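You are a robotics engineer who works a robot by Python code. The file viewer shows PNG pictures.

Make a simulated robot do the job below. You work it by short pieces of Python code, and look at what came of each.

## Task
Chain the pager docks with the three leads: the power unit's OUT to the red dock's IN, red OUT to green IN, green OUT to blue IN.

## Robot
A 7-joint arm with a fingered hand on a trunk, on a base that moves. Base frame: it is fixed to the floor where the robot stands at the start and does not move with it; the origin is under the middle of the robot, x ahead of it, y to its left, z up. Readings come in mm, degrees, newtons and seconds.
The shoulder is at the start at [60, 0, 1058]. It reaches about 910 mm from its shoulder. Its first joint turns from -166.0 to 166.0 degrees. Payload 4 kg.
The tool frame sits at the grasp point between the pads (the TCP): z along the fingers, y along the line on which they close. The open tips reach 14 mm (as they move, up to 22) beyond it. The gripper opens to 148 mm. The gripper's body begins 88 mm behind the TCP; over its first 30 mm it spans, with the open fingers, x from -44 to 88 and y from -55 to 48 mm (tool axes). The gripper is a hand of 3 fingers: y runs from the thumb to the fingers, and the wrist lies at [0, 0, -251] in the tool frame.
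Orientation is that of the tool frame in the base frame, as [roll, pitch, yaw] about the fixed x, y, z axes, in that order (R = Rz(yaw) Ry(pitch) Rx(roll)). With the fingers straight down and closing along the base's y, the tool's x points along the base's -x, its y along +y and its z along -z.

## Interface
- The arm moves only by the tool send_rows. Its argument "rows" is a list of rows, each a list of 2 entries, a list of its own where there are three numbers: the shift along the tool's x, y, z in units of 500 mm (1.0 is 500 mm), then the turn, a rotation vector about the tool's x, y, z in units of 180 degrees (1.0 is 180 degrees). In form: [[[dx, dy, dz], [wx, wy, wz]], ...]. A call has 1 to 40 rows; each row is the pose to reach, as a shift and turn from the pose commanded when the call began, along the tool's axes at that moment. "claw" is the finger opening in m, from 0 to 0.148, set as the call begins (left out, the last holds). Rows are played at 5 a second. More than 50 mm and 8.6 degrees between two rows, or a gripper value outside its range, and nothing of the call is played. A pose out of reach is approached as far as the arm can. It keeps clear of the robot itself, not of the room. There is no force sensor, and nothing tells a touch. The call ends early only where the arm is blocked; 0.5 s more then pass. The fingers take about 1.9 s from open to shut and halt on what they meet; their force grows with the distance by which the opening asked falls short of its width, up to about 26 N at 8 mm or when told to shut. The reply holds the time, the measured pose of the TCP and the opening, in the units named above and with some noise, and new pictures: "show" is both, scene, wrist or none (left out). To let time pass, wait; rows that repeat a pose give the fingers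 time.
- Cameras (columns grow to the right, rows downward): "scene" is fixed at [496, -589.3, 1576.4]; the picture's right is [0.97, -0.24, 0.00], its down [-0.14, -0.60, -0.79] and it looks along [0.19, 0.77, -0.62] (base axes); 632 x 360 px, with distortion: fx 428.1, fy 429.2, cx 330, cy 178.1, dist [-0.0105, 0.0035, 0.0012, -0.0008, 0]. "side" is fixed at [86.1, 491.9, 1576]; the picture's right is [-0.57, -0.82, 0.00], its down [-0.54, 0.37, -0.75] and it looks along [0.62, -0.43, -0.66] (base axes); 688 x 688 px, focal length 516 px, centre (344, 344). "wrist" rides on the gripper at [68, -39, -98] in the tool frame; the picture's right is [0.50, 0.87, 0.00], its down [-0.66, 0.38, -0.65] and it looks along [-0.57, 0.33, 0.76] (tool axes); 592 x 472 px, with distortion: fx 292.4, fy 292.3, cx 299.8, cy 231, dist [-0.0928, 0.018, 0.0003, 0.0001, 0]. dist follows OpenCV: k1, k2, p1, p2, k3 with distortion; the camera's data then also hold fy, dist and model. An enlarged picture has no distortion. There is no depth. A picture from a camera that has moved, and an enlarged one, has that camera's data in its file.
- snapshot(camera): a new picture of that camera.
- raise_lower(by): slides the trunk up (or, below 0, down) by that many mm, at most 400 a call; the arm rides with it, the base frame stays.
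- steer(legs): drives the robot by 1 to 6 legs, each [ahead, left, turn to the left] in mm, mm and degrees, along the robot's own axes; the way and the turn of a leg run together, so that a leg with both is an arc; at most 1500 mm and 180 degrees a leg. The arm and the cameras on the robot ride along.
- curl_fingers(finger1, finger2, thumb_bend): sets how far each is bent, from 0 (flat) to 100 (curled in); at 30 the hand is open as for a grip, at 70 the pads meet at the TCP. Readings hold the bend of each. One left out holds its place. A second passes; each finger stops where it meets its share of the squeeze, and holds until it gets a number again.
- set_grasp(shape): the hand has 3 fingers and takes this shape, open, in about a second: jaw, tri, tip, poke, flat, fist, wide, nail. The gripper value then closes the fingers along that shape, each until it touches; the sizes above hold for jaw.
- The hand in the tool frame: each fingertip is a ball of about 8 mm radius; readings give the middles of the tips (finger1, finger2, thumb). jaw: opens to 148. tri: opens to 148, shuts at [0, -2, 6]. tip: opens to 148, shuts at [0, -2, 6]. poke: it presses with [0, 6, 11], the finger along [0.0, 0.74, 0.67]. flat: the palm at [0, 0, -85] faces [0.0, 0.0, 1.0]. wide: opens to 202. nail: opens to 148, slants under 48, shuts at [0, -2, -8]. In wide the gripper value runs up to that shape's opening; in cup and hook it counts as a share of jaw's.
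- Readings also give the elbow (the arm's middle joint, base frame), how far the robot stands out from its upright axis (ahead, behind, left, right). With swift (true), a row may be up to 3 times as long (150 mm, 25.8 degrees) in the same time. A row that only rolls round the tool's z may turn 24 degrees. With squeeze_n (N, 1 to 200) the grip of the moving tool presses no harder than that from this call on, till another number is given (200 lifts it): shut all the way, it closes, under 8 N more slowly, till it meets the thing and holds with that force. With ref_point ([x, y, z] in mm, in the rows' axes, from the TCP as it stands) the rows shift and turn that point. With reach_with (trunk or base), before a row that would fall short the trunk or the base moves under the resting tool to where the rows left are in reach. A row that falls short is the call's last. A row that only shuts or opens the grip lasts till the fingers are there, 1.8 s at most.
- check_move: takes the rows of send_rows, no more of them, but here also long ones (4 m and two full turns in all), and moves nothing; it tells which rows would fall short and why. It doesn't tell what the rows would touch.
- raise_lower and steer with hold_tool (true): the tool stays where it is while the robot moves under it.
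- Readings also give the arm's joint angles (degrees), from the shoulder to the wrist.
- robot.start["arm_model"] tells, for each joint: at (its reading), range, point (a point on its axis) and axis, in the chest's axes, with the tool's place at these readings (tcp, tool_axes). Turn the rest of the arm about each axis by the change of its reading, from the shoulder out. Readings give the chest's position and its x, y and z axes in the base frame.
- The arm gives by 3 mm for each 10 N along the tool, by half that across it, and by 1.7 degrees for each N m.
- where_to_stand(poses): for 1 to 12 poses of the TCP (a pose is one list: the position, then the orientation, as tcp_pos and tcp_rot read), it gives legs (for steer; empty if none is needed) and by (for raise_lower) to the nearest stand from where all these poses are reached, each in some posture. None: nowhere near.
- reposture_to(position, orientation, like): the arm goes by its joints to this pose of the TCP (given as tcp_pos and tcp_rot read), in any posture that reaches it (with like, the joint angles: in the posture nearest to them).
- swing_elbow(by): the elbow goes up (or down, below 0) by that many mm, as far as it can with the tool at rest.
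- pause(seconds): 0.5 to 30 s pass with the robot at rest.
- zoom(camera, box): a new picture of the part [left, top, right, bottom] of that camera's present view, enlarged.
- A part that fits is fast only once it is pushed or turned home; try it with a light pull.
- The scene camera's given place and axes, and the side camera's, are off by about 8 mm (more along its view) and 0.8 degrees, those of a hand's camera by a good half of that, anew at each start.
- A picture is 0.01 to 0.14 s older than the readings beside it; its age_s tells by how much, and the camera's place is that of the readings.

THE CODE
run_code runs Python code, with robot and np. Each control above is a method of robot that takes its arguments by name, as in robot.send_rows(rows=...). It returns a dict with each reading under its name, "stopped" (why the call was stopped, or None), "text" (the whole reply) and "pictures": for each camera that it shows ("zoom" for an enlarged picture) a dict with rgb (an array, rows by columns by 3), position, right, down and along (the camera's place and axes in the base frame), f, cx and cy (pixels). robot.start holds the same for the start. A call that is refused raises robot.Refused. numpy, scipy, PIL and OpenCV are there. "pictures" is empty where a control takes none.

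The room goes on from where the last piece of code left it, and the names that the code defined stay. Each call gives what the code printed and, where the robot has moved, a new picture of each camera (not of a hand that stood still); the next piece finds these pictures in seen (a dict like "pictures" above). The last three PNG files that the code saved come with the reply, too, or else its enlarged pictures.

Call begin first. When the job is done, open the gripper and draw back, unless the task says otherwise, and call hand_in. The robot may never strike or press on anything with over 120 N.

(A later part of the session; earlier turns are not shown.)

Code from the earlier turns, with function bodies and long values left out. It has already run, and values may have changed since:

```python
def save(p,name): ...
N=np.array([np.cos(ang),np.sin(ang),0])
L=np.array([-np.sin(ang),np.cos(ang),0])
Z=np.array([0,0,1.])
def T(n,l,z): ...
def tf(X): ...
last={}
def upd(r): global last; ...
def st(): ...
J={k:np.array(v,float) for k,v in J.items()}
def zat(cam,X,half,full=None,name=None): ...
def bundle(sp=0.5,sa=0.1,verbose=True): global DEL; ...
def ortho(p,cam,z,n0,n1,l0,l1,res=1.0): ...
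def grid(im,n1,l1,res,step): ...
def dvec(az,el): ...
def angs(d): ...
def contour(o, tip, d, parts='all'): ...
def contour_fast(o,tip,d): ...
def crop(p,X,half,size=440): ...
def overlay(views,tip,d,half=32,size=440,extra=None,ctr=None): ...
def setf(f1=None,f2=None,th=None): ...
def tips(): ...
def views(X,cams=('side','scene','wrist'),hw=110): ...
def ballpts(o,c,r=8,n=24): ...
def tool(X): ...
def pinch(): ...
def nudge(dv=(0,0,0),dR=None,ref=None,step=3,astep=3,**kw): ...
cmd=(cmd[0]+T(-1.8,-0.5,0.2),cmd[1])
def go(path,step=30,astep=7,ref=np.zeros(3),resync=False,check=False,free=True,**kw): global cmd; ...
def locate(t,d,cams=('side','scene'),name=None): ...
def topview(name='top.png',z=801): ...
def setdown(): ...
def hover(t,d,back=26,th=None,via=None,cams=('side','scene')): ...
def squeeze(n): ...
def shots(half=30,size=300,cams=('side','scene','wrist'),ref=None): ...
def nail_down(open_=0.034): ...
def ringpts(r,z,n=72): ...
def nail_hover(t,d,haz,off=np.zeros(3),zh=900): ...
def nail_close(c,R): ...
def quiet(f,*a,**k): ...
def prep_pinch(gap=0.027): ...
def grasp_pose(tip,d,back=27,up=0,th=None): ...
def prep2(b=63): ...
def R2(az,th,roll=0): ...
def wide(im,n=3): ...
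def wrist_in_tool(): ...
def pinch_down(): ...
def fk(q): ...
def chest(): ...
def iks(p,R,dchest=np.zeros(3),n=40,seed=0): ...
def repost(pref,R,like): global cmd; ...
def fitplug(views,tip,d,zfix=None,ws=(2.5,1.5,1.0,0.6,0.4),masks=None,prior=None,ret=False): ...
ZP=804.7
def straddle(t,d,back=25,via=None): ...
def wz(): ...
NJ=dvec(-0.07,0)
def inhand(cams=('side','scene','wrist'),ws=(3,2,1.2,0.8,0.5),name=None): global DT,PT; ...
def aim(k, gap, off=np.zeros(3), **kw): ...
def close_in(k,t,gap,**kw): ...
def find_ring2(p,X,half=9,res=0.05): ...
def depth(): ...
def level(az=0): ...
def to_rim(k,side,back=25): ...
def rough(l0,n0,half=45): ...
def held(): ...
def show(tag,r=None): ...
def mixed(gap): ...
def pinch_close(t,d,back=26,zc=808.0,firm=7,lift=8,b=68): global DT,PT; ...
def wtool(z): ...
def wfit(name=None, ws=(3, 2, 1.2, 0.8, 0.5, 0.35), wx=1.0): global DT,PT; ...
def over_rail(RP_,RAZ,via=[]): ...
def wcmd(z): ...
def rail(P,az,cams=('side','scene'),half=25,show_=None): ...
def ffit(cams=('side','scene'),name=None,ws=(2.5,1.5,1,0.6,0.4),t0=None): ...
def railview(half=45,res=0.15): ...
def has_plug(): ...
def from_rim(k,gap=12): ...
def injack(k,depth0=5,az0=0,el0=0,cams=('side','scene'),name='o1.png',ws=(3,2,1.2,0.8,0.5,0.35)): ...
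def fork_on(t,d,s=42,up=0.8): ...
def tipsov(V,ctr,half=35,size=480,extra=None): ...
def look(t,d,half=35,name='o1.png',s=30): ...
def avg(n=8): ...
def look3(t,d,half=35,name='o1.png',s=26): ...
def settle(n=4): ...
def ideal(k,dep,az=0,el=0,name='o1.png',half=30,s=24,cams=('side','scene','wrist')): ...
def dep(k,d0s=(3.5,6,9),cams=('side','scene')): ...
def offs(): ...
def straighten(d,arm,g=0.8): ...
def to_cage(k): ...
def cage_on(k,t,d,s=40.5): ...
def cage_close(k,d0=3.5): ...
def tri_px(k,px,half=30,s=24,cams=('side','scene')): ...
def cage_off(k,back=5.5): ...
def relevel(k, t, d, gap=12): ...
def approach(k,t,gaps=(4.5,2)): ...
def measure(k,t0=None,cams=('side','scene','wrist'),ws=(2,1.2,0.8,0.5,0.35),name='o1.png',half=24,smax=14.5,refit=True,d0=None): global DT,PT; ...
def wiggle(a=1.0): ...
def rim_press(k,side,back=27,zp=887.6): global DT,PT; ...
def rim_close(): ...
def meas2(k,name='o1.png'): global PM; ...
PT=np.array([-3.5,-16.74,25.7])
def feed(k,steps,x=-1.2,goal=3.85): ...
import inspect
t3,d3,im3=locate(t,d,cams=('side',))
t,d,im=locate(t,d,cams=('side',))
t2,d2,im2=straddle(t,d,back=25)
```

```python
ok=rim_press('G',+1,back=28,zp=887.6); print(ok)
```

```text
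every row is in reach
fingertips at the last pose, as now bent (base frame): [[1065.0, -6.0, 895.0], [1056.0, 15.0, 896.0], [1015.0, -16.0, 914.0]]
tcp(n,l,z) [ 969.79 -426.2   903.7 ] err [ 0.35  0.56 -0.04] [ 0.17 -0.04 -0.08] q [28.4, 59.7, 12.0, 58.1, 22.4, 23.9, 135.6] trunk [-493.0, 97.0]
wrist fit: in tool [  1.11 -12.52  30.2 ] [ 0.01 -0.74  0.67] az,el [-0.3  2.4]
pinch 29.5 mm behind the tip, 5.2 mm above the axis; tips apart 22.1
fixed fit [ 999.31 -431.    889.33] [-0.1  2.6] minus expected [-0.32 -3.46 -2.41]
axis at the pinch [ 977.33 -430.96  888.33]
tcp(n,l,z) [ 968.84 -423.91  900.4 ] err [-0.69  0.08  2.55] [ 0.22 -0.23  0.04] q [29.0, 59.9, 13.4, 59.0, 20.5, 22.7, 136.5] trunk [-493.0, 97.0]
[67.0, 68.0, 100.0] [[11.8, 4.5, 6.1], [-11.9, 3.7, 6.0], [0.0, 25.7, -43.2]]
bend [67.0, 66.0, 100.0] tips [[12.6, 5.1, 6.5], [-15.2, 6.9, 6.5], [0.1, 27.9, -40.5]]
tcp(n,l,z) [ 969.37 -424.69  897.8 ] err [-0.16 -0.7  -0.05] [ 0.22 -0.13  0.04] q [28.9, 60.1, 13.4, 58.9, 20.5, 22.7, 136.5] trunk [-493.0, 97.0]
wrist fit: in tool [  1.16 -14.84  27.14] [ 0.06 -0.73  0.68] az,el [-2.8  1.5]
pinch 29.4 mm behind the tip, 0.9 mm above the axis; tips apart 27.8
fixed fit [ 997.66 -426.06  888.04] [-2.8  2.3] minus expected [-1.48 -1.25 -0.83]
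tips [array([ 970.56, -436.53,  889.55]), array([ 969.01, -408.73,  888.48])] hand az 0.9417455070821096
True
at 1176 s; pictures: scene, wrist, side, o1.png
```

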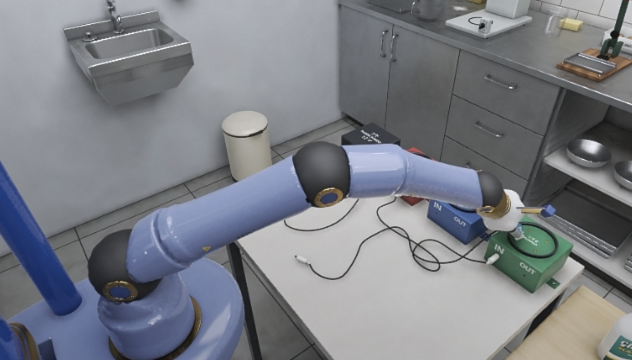

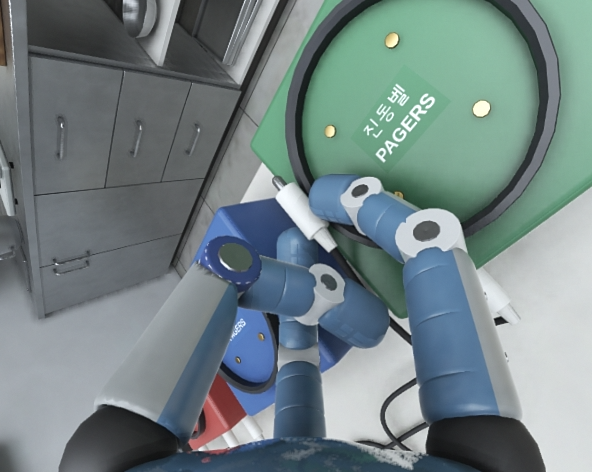

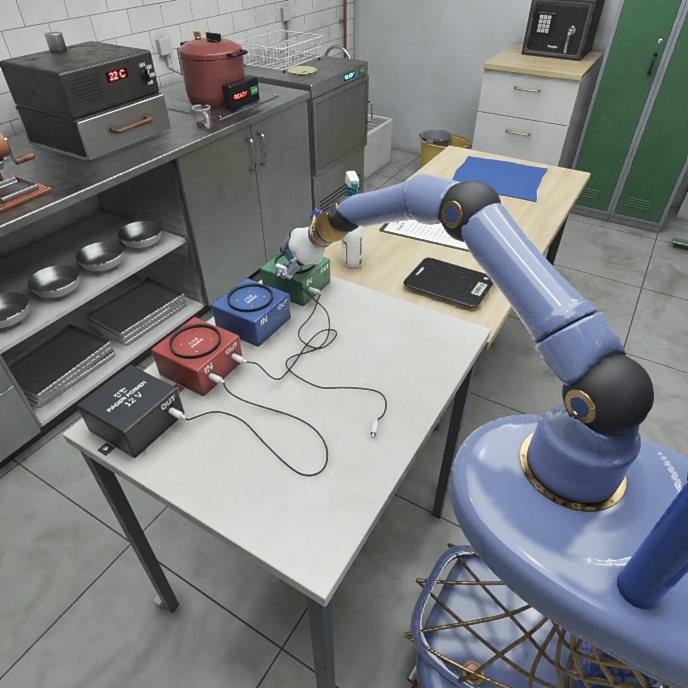

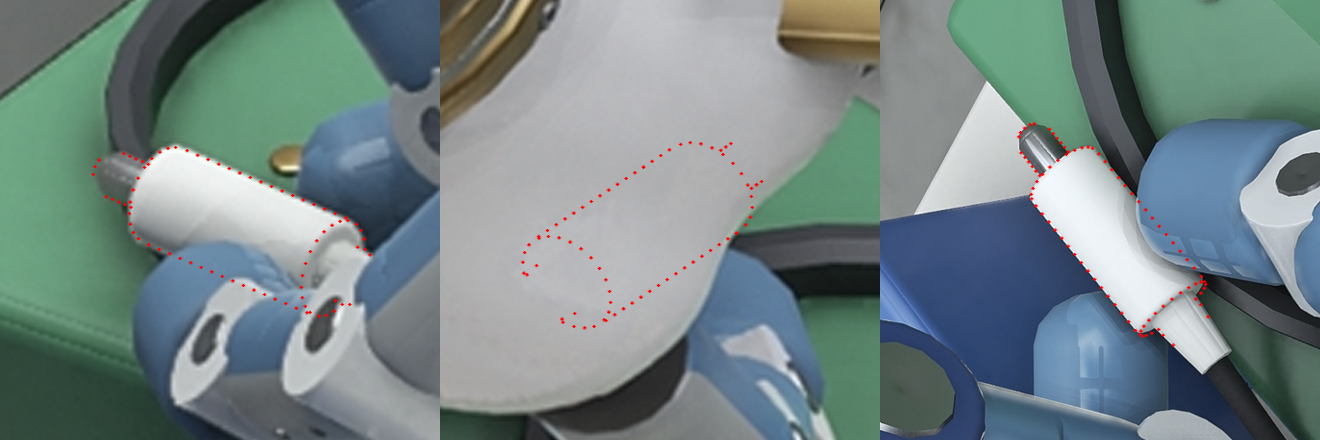

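```python
rim_close()
wfit(name='o3.png'); depth()
```

```text
bend [66.0, 67.0, 100.0] tips [[12.7, 8.5, 6.2], [-12.1, 7.2, 5.7], [-0.7, 27.6, -38.7]]
bend [67.0, 66.0, 100.0] tips [[12.4, 6.5, 5.3], [-12.9, 6.8, 5.6], [0.3, 28.5, -38.4]]
bend [67.0, 67.0, 100.0] tips [[12.0, 4.5, 7.2], [-11.3, 5.7, 5.4], [0.1, 28.4, -38.2]]
pinch 30.2 mm behind the tip, 0.6 mm above the axis; tips apart 23.3
tcp(n,l,z) [ 970.59 -423.92  904.7 ] err [ 1.06  0.07 -0.15] [ 0.22 -0.13  0.04] q [28.7, 59.6, 13.0, 58.6, 20.5, 23.4, 137.0] trunk [-493.0, 97.0]
[67.0, 67.0, 100.0] [[12.0, 4.5, 7.2], [-11.3, 5.7, 5.4], [0.1, 28.4, -38.2]]
wrist fit: in tool [ -2.37 -17.13  26.34] [-0.1  -0.75  0.65] az,el [6.4 4. ]
pinch 30.0 mm behind the tip, 0.7 mm above the axis; tips apart 23.3
wrist fit: in tool [ -2.42 -17.12  26.42] [-0.1  -0.76  0.65] az,el [6.3 4.1]
pinch 30.1 mm behind the tip, 0.8 mm above the axis; tips apart 23.3
at 1181 s; pictures: scene, wrist, side, o3.png
```

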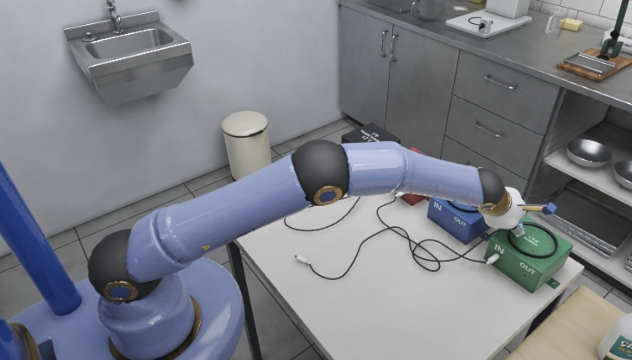

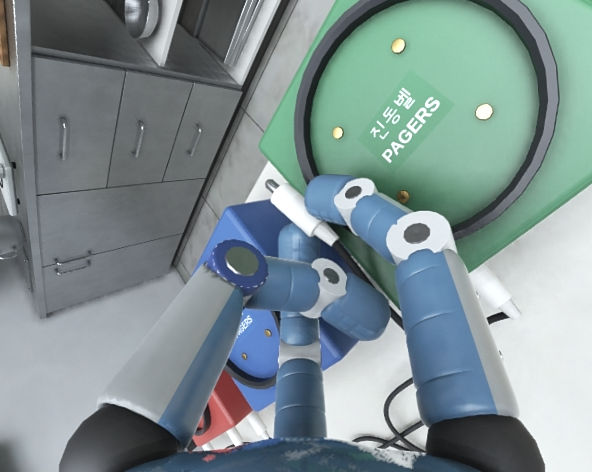

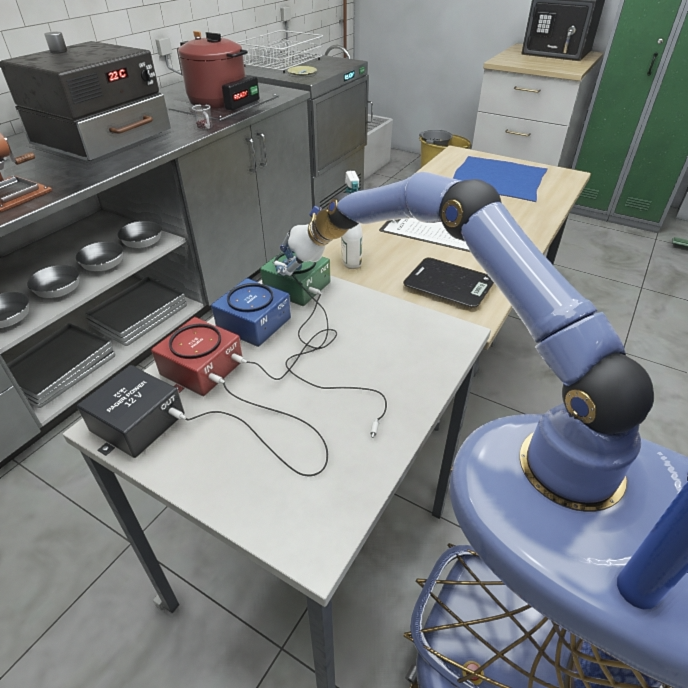

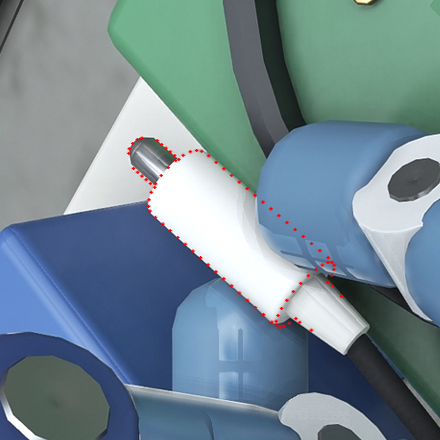

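```python
k='Go'; MC=('side','wrist'); DC=('side',)
if from_rim(k):
    wfit(); depth()
    t,d,V=measure(k,cams=MC,ws=(3,2,1.2,0.8,0.5,0.35)); PM=(t-cmd[0])@cmd[1]; print(PM,PT)
```

```text
every row is in reach
fingertips at the last pose, as now bent (base frame): [[1003.0, -128.0, 838.0], [994.0, -107.0, 837.0], [953.0, -132.0, 856.0]]
tcp(n,l,z) [ 863.59 -511.8   845.6 ] err [0.09 0.55 0.3 ] [ 0.03 -0.08  0.03] q [43.7, 56.2, 18.3, 76.6, 23.3, 14.7, 126.5] trunk [-493.0, 97.0]
wrist fit: in tool [ -1.68 -17.14  25.47] [-0.11 -0.74  0.66] az,el [ 0.6 -0.9]
pinch 29.4 mm behind the tip, -0.4 mm above the axis; tips apart 23.3
wrist ring 2.5 [-1.7   1.41 -0.41]; 
tip - jack (n,l,z) [-13.2   -0.03  -0.58] az,el [-0.4  0.7] wrist alone az,el [ 0.6 -1. ] in tool [ -2.08 -15.8   26.13] [ -1.64 -17.15  25.39]
by the commanded pose: pinch at 28.9, (l,z) off the axis [0.27 1.85]
[ -2.08 -15.8   26.13] [ -1.64 -17.15  25.39]
at 1191 s; pictures: scene, wrist, side, o1.png
```

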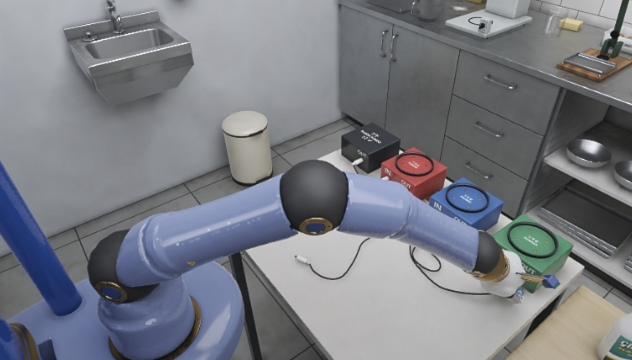

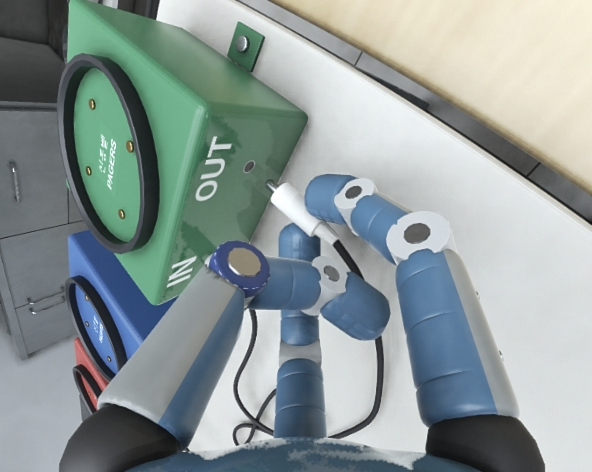

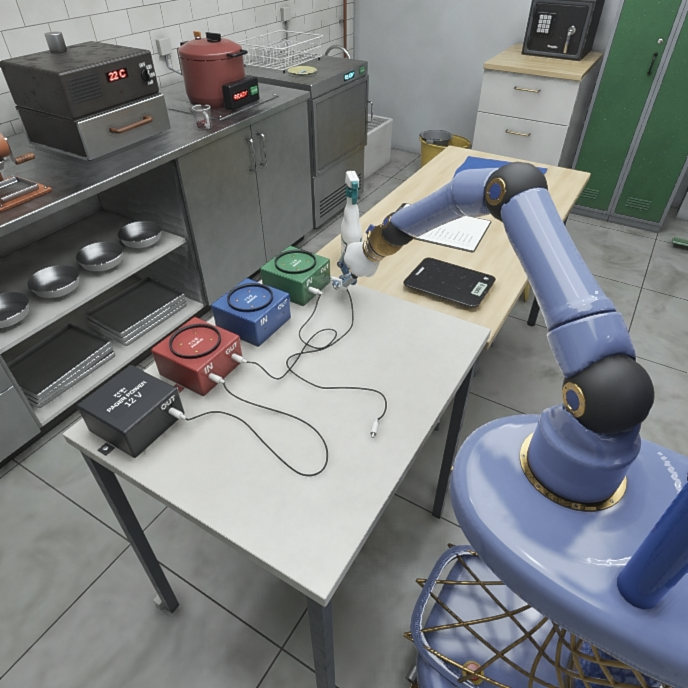

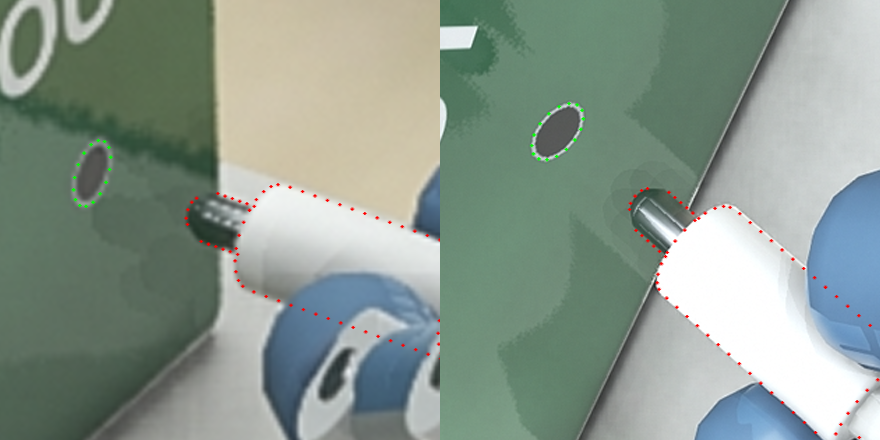

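```python
t,d=approach(k,t,gaps=(7,3.5))
```

```text
tcp(n,l,z) [ 869.75 -512.24  846.4 ] err [0.04 0.07 0.52] [ 0.03 -0.08  0.03] q [42.8, 56.7, 17.5, 75.2, 23.4, 15.4, 127.1] trunk [-493.0, 97.0]
wrist ring 3.0 [-1.31  0.61 -0.55]; 
tip - jack (n,l,z) [-7.82 -0.   -0.3 ] az,el [-0.5  0.7] wrist alone az,el [ 0.7 -1. ] in tool [ -1.98 -14.98  25.83] [ -1.65 -17.17  25.35]
by the commanded pose: pinch at 28.0, (l,z) off the axis [0.25 2.12]
off the prediction by 0.9
tcp(n,l,z) [ 875.14 -511.69  847.6 ] err [1.11 0.62 1.42] [ 0.03 -0.08  0.03] q [42.0, 57.1, 16.8, 73.9, 23.4, 16.1, 127.6] trunk [-493.0, 97.0]
wrist ring 2.4 [-0.96  0.86 -0.1 ]; 
tip - jack (n,l,z) [-3.24 -0.27  0.49] az,el [-0.5  0.5] wrist alone az,el [-2.   2.7] in tool [ -1.74 -15.52  25.65] [ -2.84 -17.3   27.69]
by the commanded pose: pinch at 28.3, (l,z) off the axis [0.53 1.53]
off the prediction by 0.6
pinch 31.0 mm behind the tip, 3.1 mm above the axis; tips apart 23.3
at 1194 s; pictures: scene, wrist, side, o1.png
```

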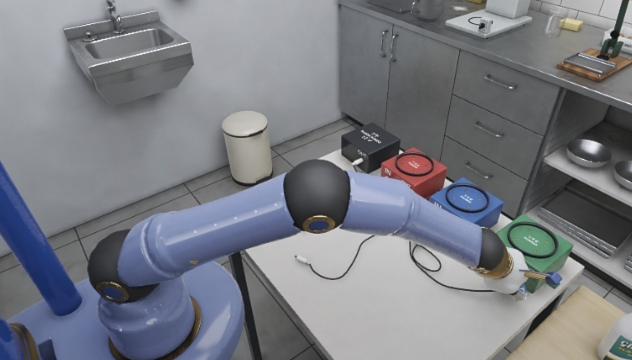

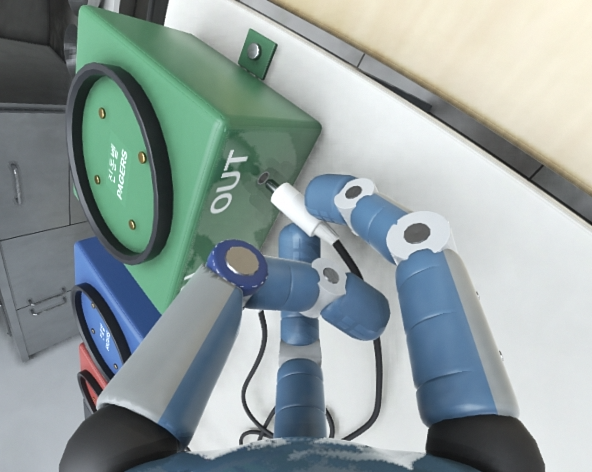

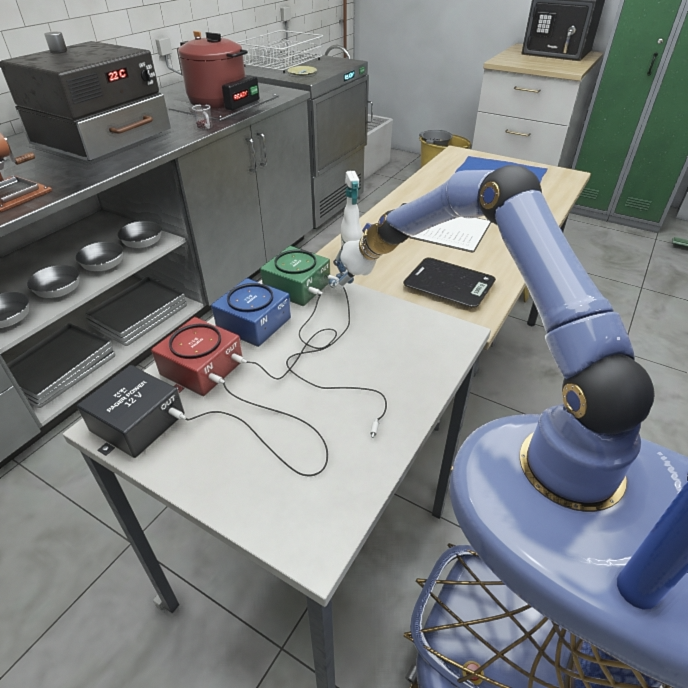

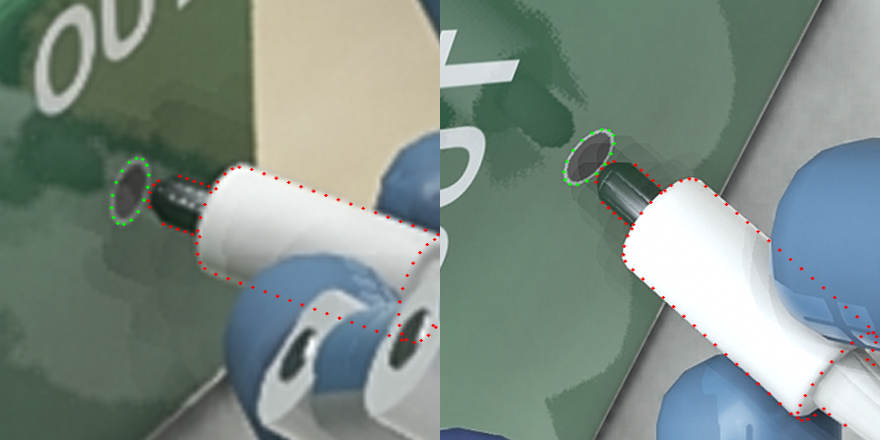

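```python
PT=np.array([-1.65,-17.17,25.35]); DT=np.array([-0.11,-0.742,0.66]); DT/=np.linalg.norm(DT)
wfit(name='o2.png'); depth()
PM=np.array([-1.98,-15.2,25.9])
t,d,e=meas2(k); t,d,e=meas2(k)
```

```text
wrist fit: in tool [ -2.39 -17.09  26.61] [-0.1  -0.76  0.64] az,el [-0.3  0.4]
pinch 30.2 mm behind the tip, 1.2 mm above the axis; tips apart 23.3
wrist ring 2.4 [-0.96  0.86 -0.1 ]; 
tip - jack (n,l,z) [-3.24 -0.26  0.48] az,el [-0.5  0.5] wrist alone az,el [-2.1  2.8] in tool [ -1.75 -15.51  25.65] [ -2.84 -17.31  27.72]
by the commanded pose: pinch at 28.3, (l,z) off the axis [0.53 1.53]
off the prediction by 0.5
wrist ring 2.3 [-0.96  0.86 -0.1 ]; 
tip - jack (n,l,z) [-3.25 -0.27  0.48] az,el [-0.5  0.5] wrist alone az,el [-2.2  2.8] in tool [ -1.74 -15.51  25.65] [ -2.84 -17.31  27.75]
by the commanded pose: pinch at 28.3, (l,z) off the axis [0.53 1.55]
off the prediction by 0.0
at 1194 s; pictures: o2.png, o1.png
```

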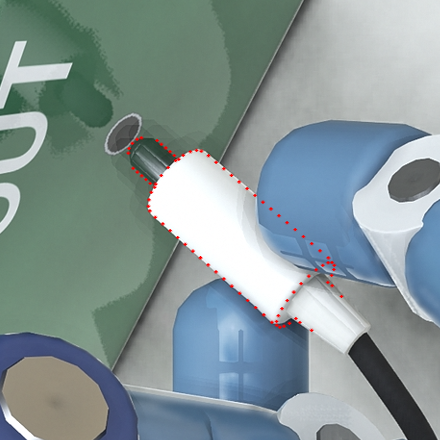

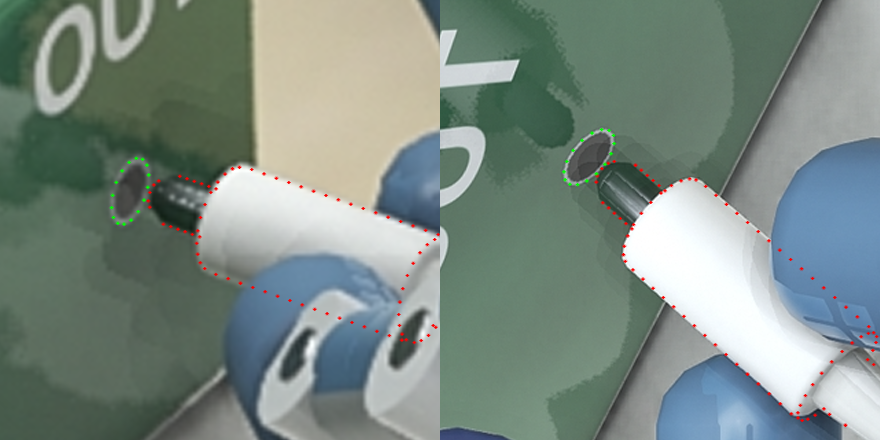

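```python
nudge(NJ*1.9+L*0.18-Z*0.35,step=1.2,free=False); upd(robot.pause(seconds=0.5)); st()
t,d,e=meas2(k)
PT=np.array([-1.65,-17.17,25.35]); DT=np.array([-0.11,-0.742,0.66]); DT/=np.linalg.norm(DT)
wfit(); depth()
```

```text
tcp(n,l,z) [ 875.23 -512.71  846.  ] err [-0.7  -0.59  0.17] [0.05 0.12 0.03] q [41.6, 57.4, 16.5, 73.4, 23.4, 16.2, 127.8] trunk [-493.0, 97.0]
wrist ring 2.8 [-1.42  1.31 -0.11]; 
tip - jack (n,l,z) [-1.4   0.37 -0.52] az,el [-0.3  0.4] wrist alone az,el [ 0.5 -1. ] in tool [ -2.19 -15.01  26.07] [ -1.73 -17.14  25.53]
by the commanded pose: pinch at 28.2, (l,z) off the axis [0.15 2.17]
off the prediction by 0.8
wrist fit: in tool [ -1.67 -17.15  25.4 ] [-0.11 -0.74  0.66] az,el [ 0.6 -1.2]
pinch 29.4 mm behind the tip, -0.5 mm above the axis; tips apart 23.3
at 1195 s; pictures: scene, wrist, side, o1.png
```

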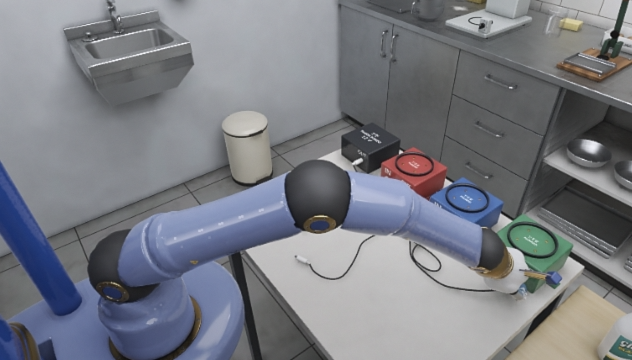

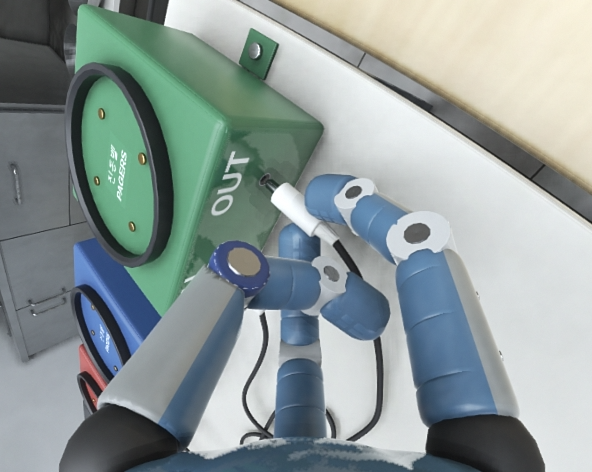

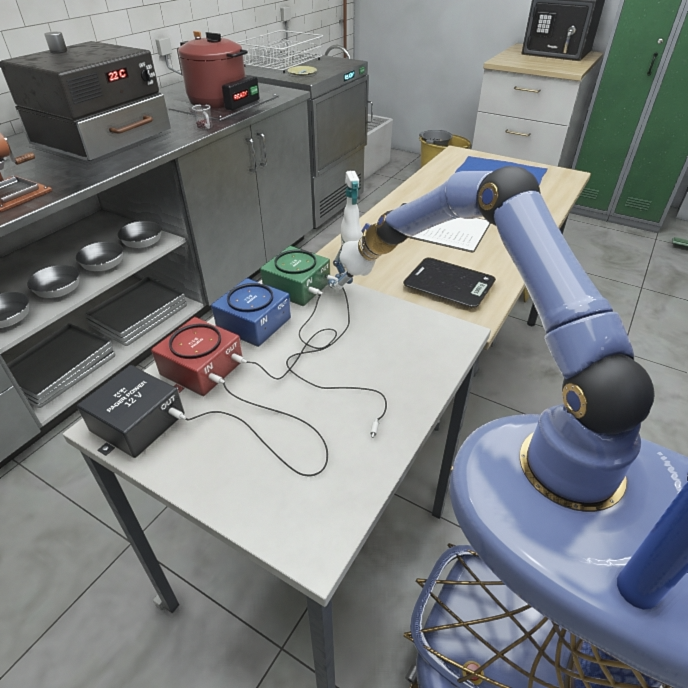

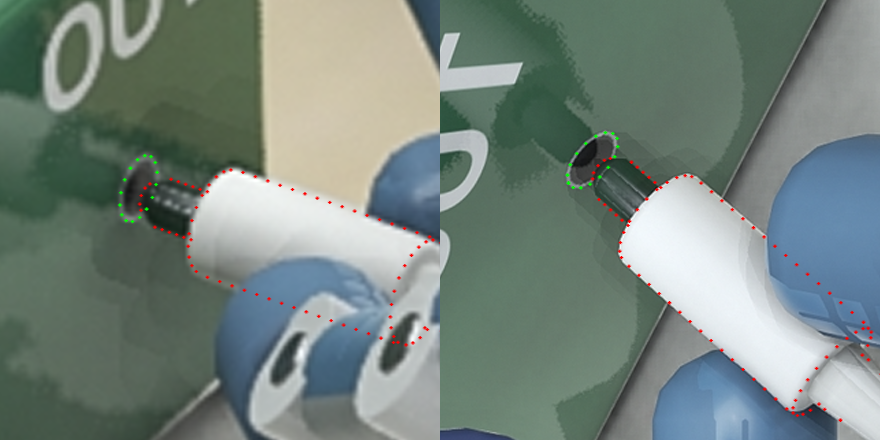

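```python
nudge(-L*0.28+Z*0.45,step=1.2,free=False); upd(robot.pause(seconds=0.5))
x=feed(k,[(3.6,np.zeros(3))],x=-1.4); print(x)
```

```text
tcp(n,l,z) [ 878.65 -512.16  846.9 ] err [-0.88  0.25  0.62] [0.05 0.12 0.03] q [41.1, 57.6, 16.0, 72.5, 23.4, 16.8, 128.2] trunk [-493.0, 97.0]
[67.0, 67.0, 100.0] [[12.0, 4.7, 7.4], [-10.6, 6.3, 6.7]]
Go depth fits [0.82, 0.82]
wrist fit: in tool [ -2.13 -16.63  26.  ] [-0.1  -0.76  0.64] az,el [0.1 0.1]
pinch 29.3 mm behind the tip, 0.1 mm above the axis; tips apart 22.6
0.82
at 1197 s; pictures: scene, wrist, side, o1.png
```

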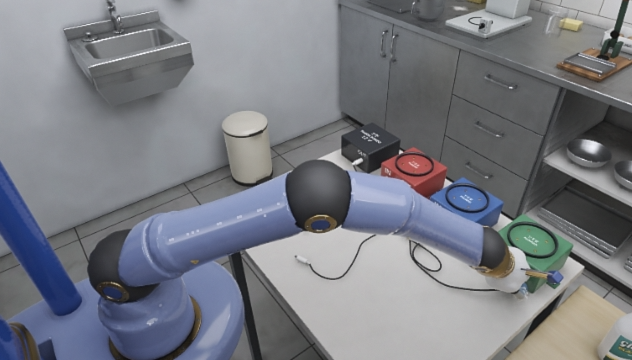

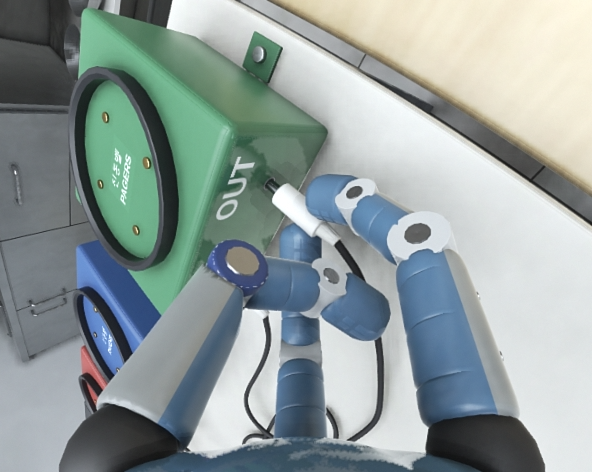

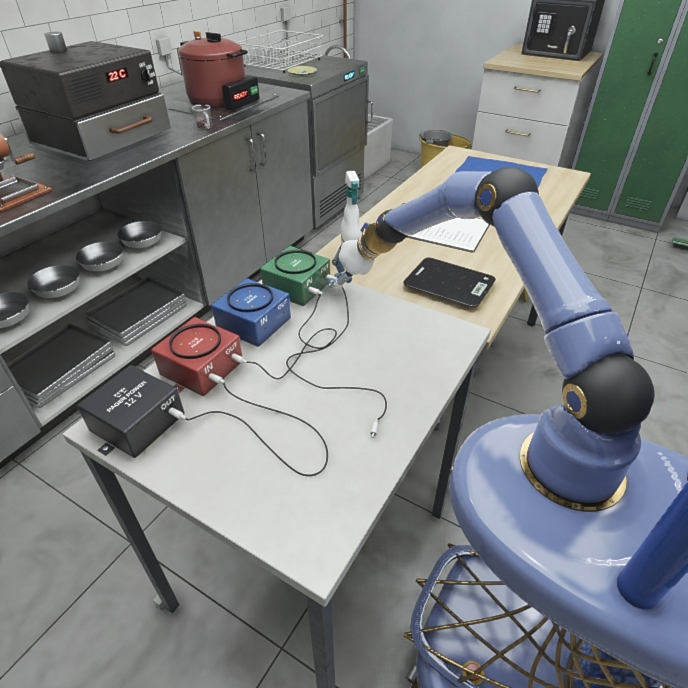

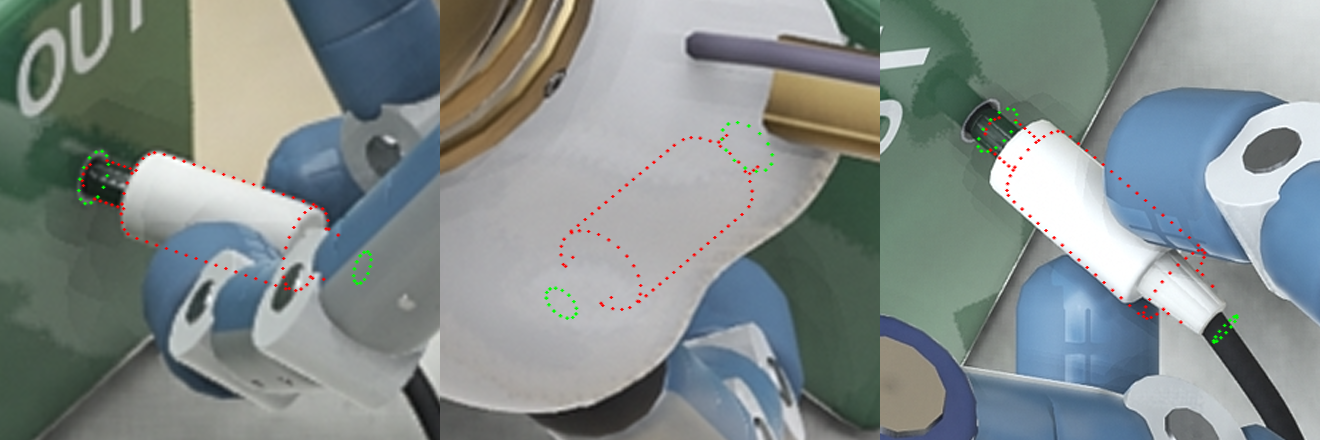

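```python
x=feed(k,[(2,np.zeros(3)),(2,np.zeros(3))],x=x); print(x)
```

```text
tcp(n,l,z) [ 880.   -512.32  847.5 ] err [-1.53  0.09  1.22] [0.05 0.12 0.03] q [40.8, 57.8, 15.8, 72.1, 23.4, 17.0, 128.4] trunk [-493.0, 97.0]
[67.0, 67.0, 100.0] [[12.0, 4.7, 7.4], [-10.6, 6.3, 6.7]]
Go depth fits [1.56, 1.56]
wrist fit: in tool [ -1.64 -15.99  24.77] [-0.13 -0.74  0.66] az,el [ 1.6 -1.2]
pinch 27.9 mm behind the tip, -1.0 mm above the axis; tips apart 22.6
tcp(n,l,z) [ 882.22 -512.98  846.7 ] err [-1.3  -0.57  0.42] [-0.05  0.13  0.03] q [40.6, 58.0, 15.5, 71.5, 23.4, 17.3, 128.6] trunk [-493.0, 97.0]
[67.0, 67.0, 100.0] [[12.2, 5.9, 7.4], [-11.0, 7.7, 6.5]]
Go depth fits [2.16, 2.16]
wrist fit: in tool [ -2.62 -15.63  25.69] [-0.12 -0.77  0.62] az,el [0.9 1.6]
pinch 29.4 mm behind the tip, 0.5 mm above the axis; tips apart 23.2
2.16
at 1199 s; pictures: scene, wrist, side, o1.png
```

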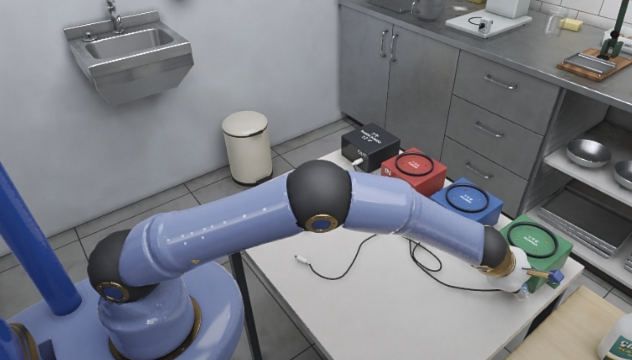

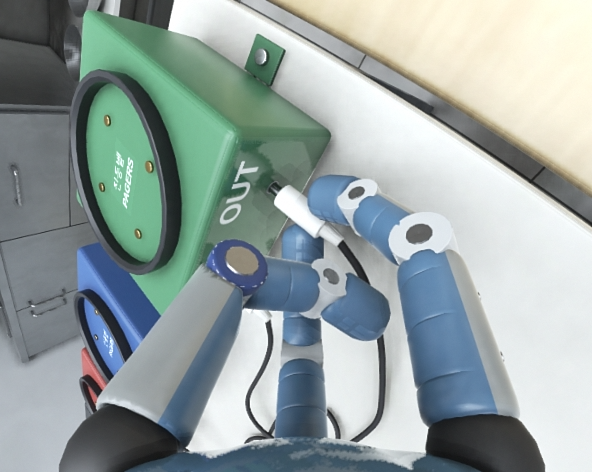

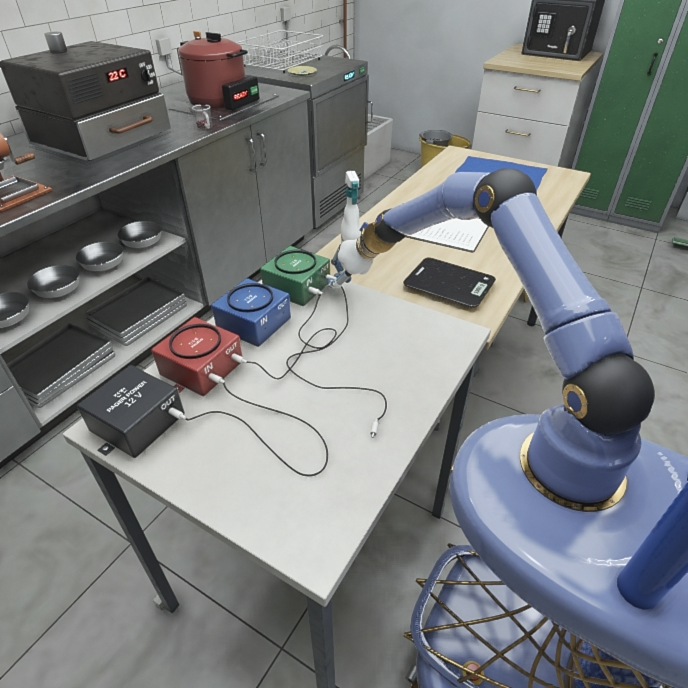

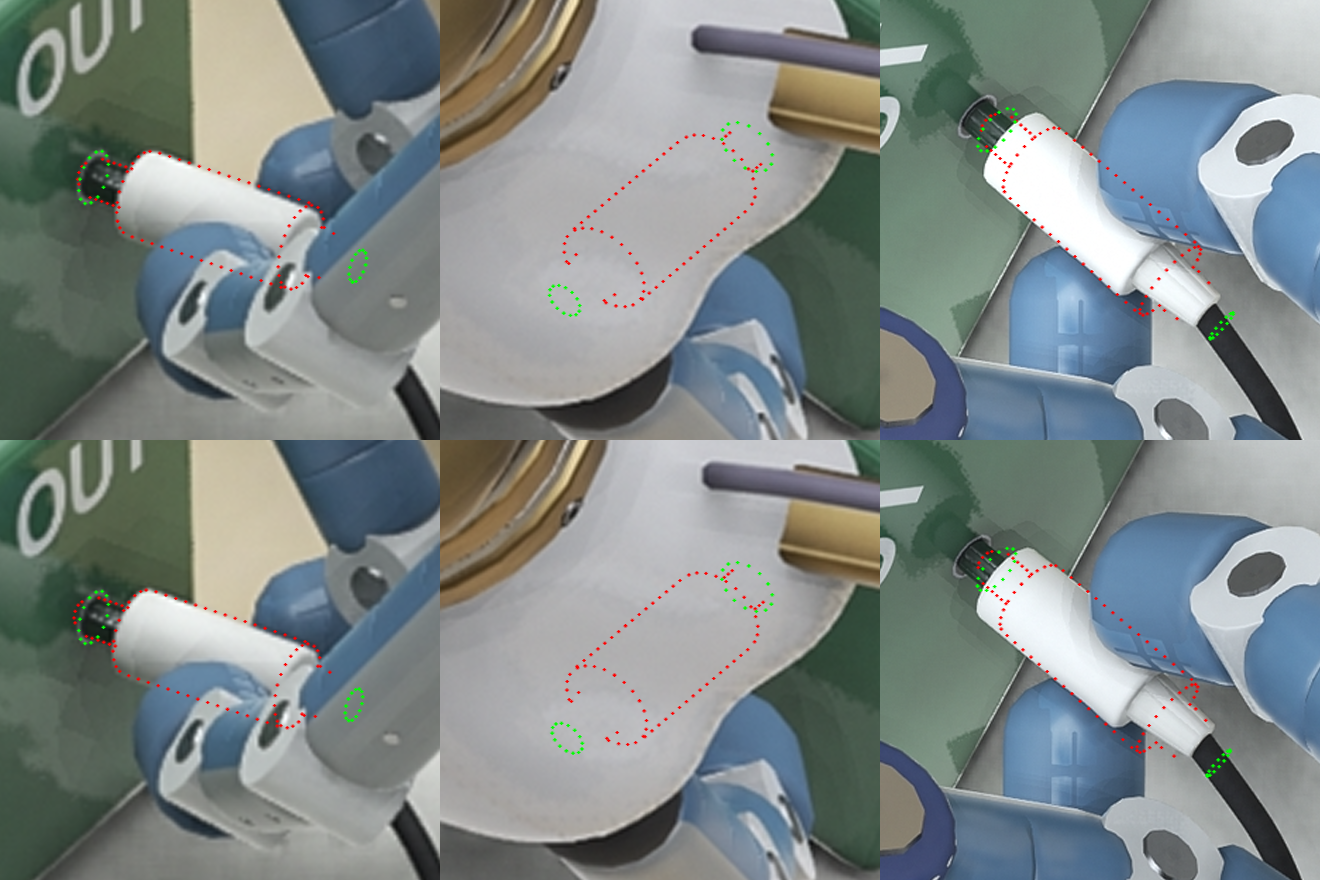

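```python
x=feed(k,[(2,Z*0.3),(2,Z*0.2)],x=x); print(x)
```

```text
tcp(n,l,z) [ 882.89 -513.94  847.4 ] err [-2.63 -1.52  0.82] [-0.15  0.14  0.03] q [40.2, 58.2, 15.0, 70.9, 23.4, 17.7, 128.9] trunk [-493.0, 97.0]
[66.0, 67.0, 100.0] [[12.2, 5.9, 7.4], [-11.0, 8.1, 6.5]]
Go depth fits [3.03, 3.03]
wrist fit: in tool [ -3.03 -14.63  25.97] [-0.13 -0.78  0.62] az,el [1.5 1.8]
pinch 29.0 mm behind the tip, 1.4 mm above the axis; tips apart 23.2
tcp(n,l,z) [ 887.24 -512.04  847.3 ] err [-0.29  0.38  0.52] [0.04 0.02 0.13] q [39.7, 58.5, 14.8, 70.1, 23.4, 18.0, 129.2] trunk [-493.0, 97.0]
[68.0, 69.0, 100.0] [[9.9, 5.9, 5.6], [-11.8, 1.0, 5.1]]
Go depth fits [3.95, 3.97]
wrist fit: in tool [ -2.32 -14.79  25.94] [-0.08 -0.71  0.7 ] az,el [-1.1 -3.7]
pinch 27.5 mm behind the tip, 2.0 mm above the axis; tips apart 21.7
3.95
at 1202 s; pictures: scene, wrist, side, o1.png
```

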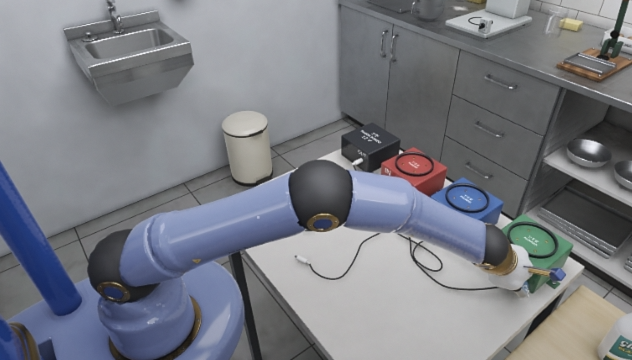

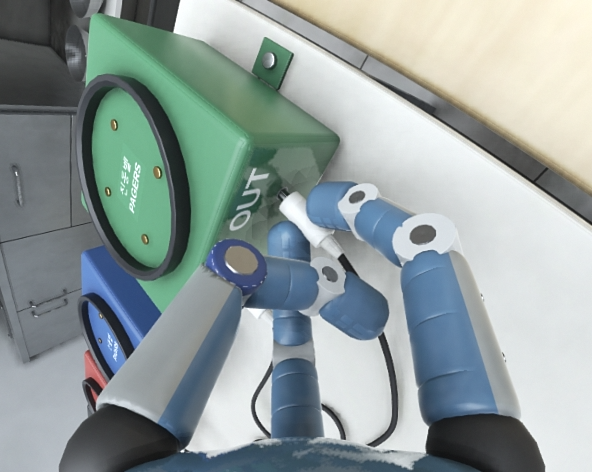

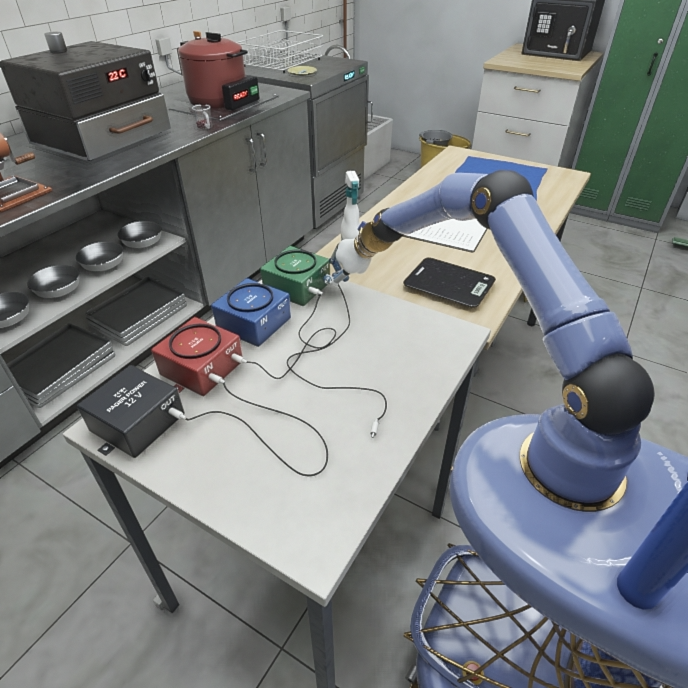

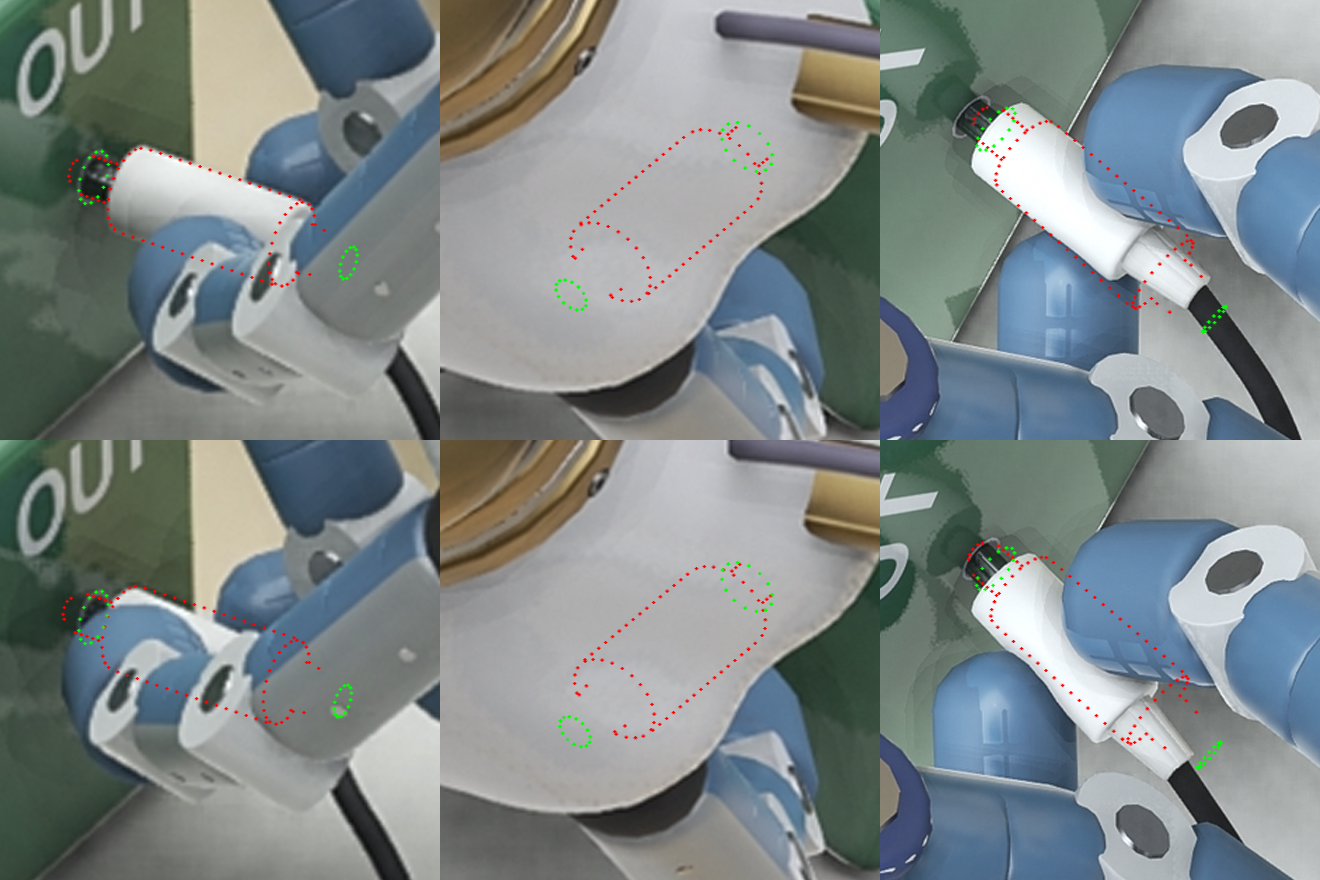

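```python
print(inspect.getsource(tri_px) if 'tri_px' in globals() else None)
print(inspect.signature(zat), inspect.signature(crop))
z=zat('wrist',J[k]-NJ*18,90); a=crop(z,J[k]-NJ*18,32,640)['rgb']
z2=zat('side',J[k]-NJ*18,90); b=crop(z2,J[k]-NJ*18,32,640)['rgb']
save(np.hstack([a,b]),'o1.png')
print([tf(cmd[0]+cmd[1]@np.array(x)-J[k]) for x in last['fingertips'][:2]])
t,d,V=measure(k,t0=J[k]+NJ*3,d0=dvec(-6,0),cams=('wrist',),name='o2.png')
```

```text
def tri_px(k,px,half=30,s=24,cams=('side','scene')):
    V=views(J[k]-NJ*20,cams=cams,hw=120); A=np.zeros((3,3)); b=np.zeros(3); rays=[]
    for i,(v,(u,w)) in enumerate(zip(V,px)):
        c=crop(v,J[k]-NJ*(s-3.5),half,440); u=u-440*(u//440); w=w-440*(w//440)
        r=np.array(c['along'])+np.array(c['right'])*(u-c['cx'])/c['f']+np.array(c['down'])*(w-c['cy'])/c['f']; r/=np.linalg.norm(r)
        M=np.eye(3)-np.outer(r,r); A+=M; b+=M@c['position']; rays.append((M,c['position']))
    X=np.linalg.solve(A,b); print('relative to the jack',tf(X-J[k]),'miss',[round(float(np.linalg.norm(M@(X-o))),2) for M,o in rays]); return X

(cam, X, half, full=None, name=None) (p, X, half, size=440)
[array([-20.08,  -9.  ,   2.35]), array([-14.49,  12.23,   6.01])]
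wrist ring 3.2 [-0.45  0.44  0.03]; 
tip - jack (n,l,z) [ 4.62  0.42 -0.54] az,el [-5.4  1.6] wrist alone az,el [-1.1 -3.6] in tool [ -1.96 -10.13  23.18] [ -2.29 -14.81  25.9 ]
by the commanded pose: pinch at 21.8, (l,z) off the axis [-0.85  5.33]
at 1202 s; pictures: o1.png, o2.png
```

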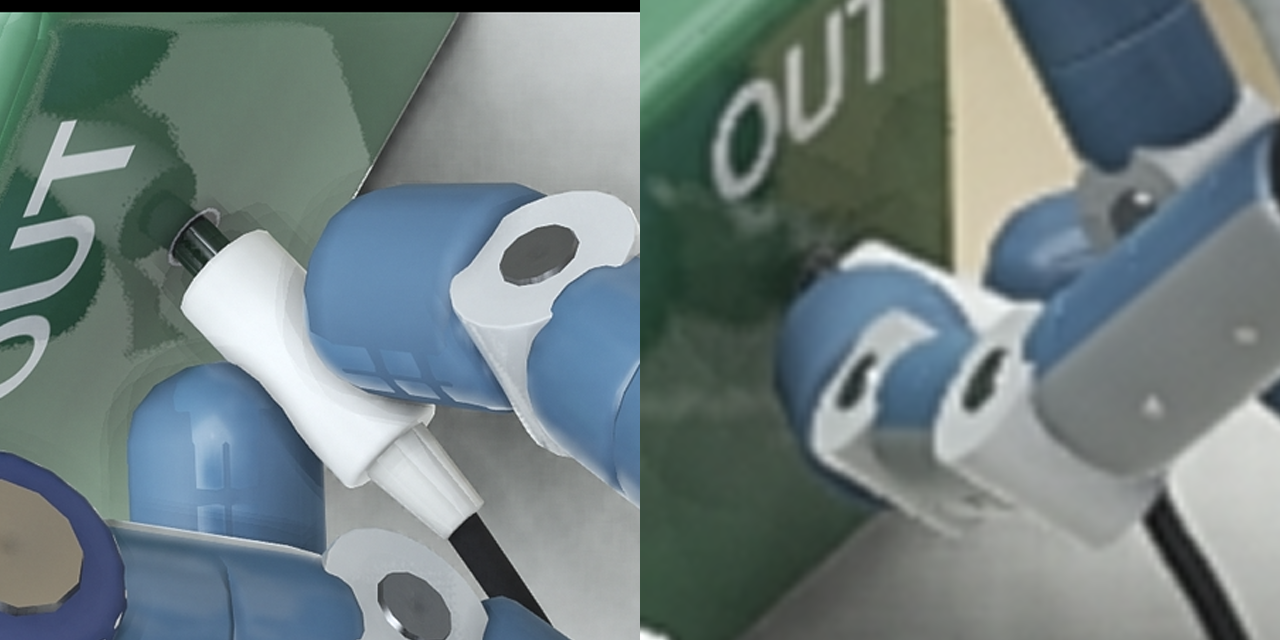

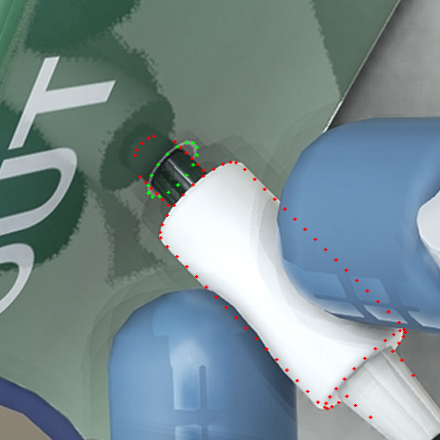

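```python
setf(66.5,66.5); setf(61.5,61.5); settle(); st()
z=zat('wrist',J[k]-NJ*18,90); a=crop(z,J[k]-NJ*18,32,440)['rgb']
z2=zat('side',J[k]-NJ*18,90); b=crop(z2,J[k]-NJ*18,32,440)['rgb']
save(np.hstack([a,b]),'o1.png')
```

```text
bend [66.0, 66.0, 100.0] tips [[13.3, 9.3, 5.6], [-14.3, 8.6, 5.7], [-0.1, 27.4, -40.1]]
bend [61.0, 61.0, 99.0] tips [[22.0, 12.6, 5.5], [-20.5, 13.6, 5.2], [-0.1, 28.2, -38.0]]
bend [61.0, 61.0, 100.0] [[22.0, 12.6, 5.5], [-20.5, 13.6, 5.2], [-0.1, 28.2, -38.0]]
tcp(n,l,z) [ 887.51 -512.16  847.1 ] err [-0.01  0.26  0.32] [0.04 0.02 0.03] q [39.7, 58.6, 14.8, 70.0, 23.4, 18.0, 129.2] trunk [-493.0, 97.0]
at 1205 s; pictures: scene, wrist, side, o1.png
```

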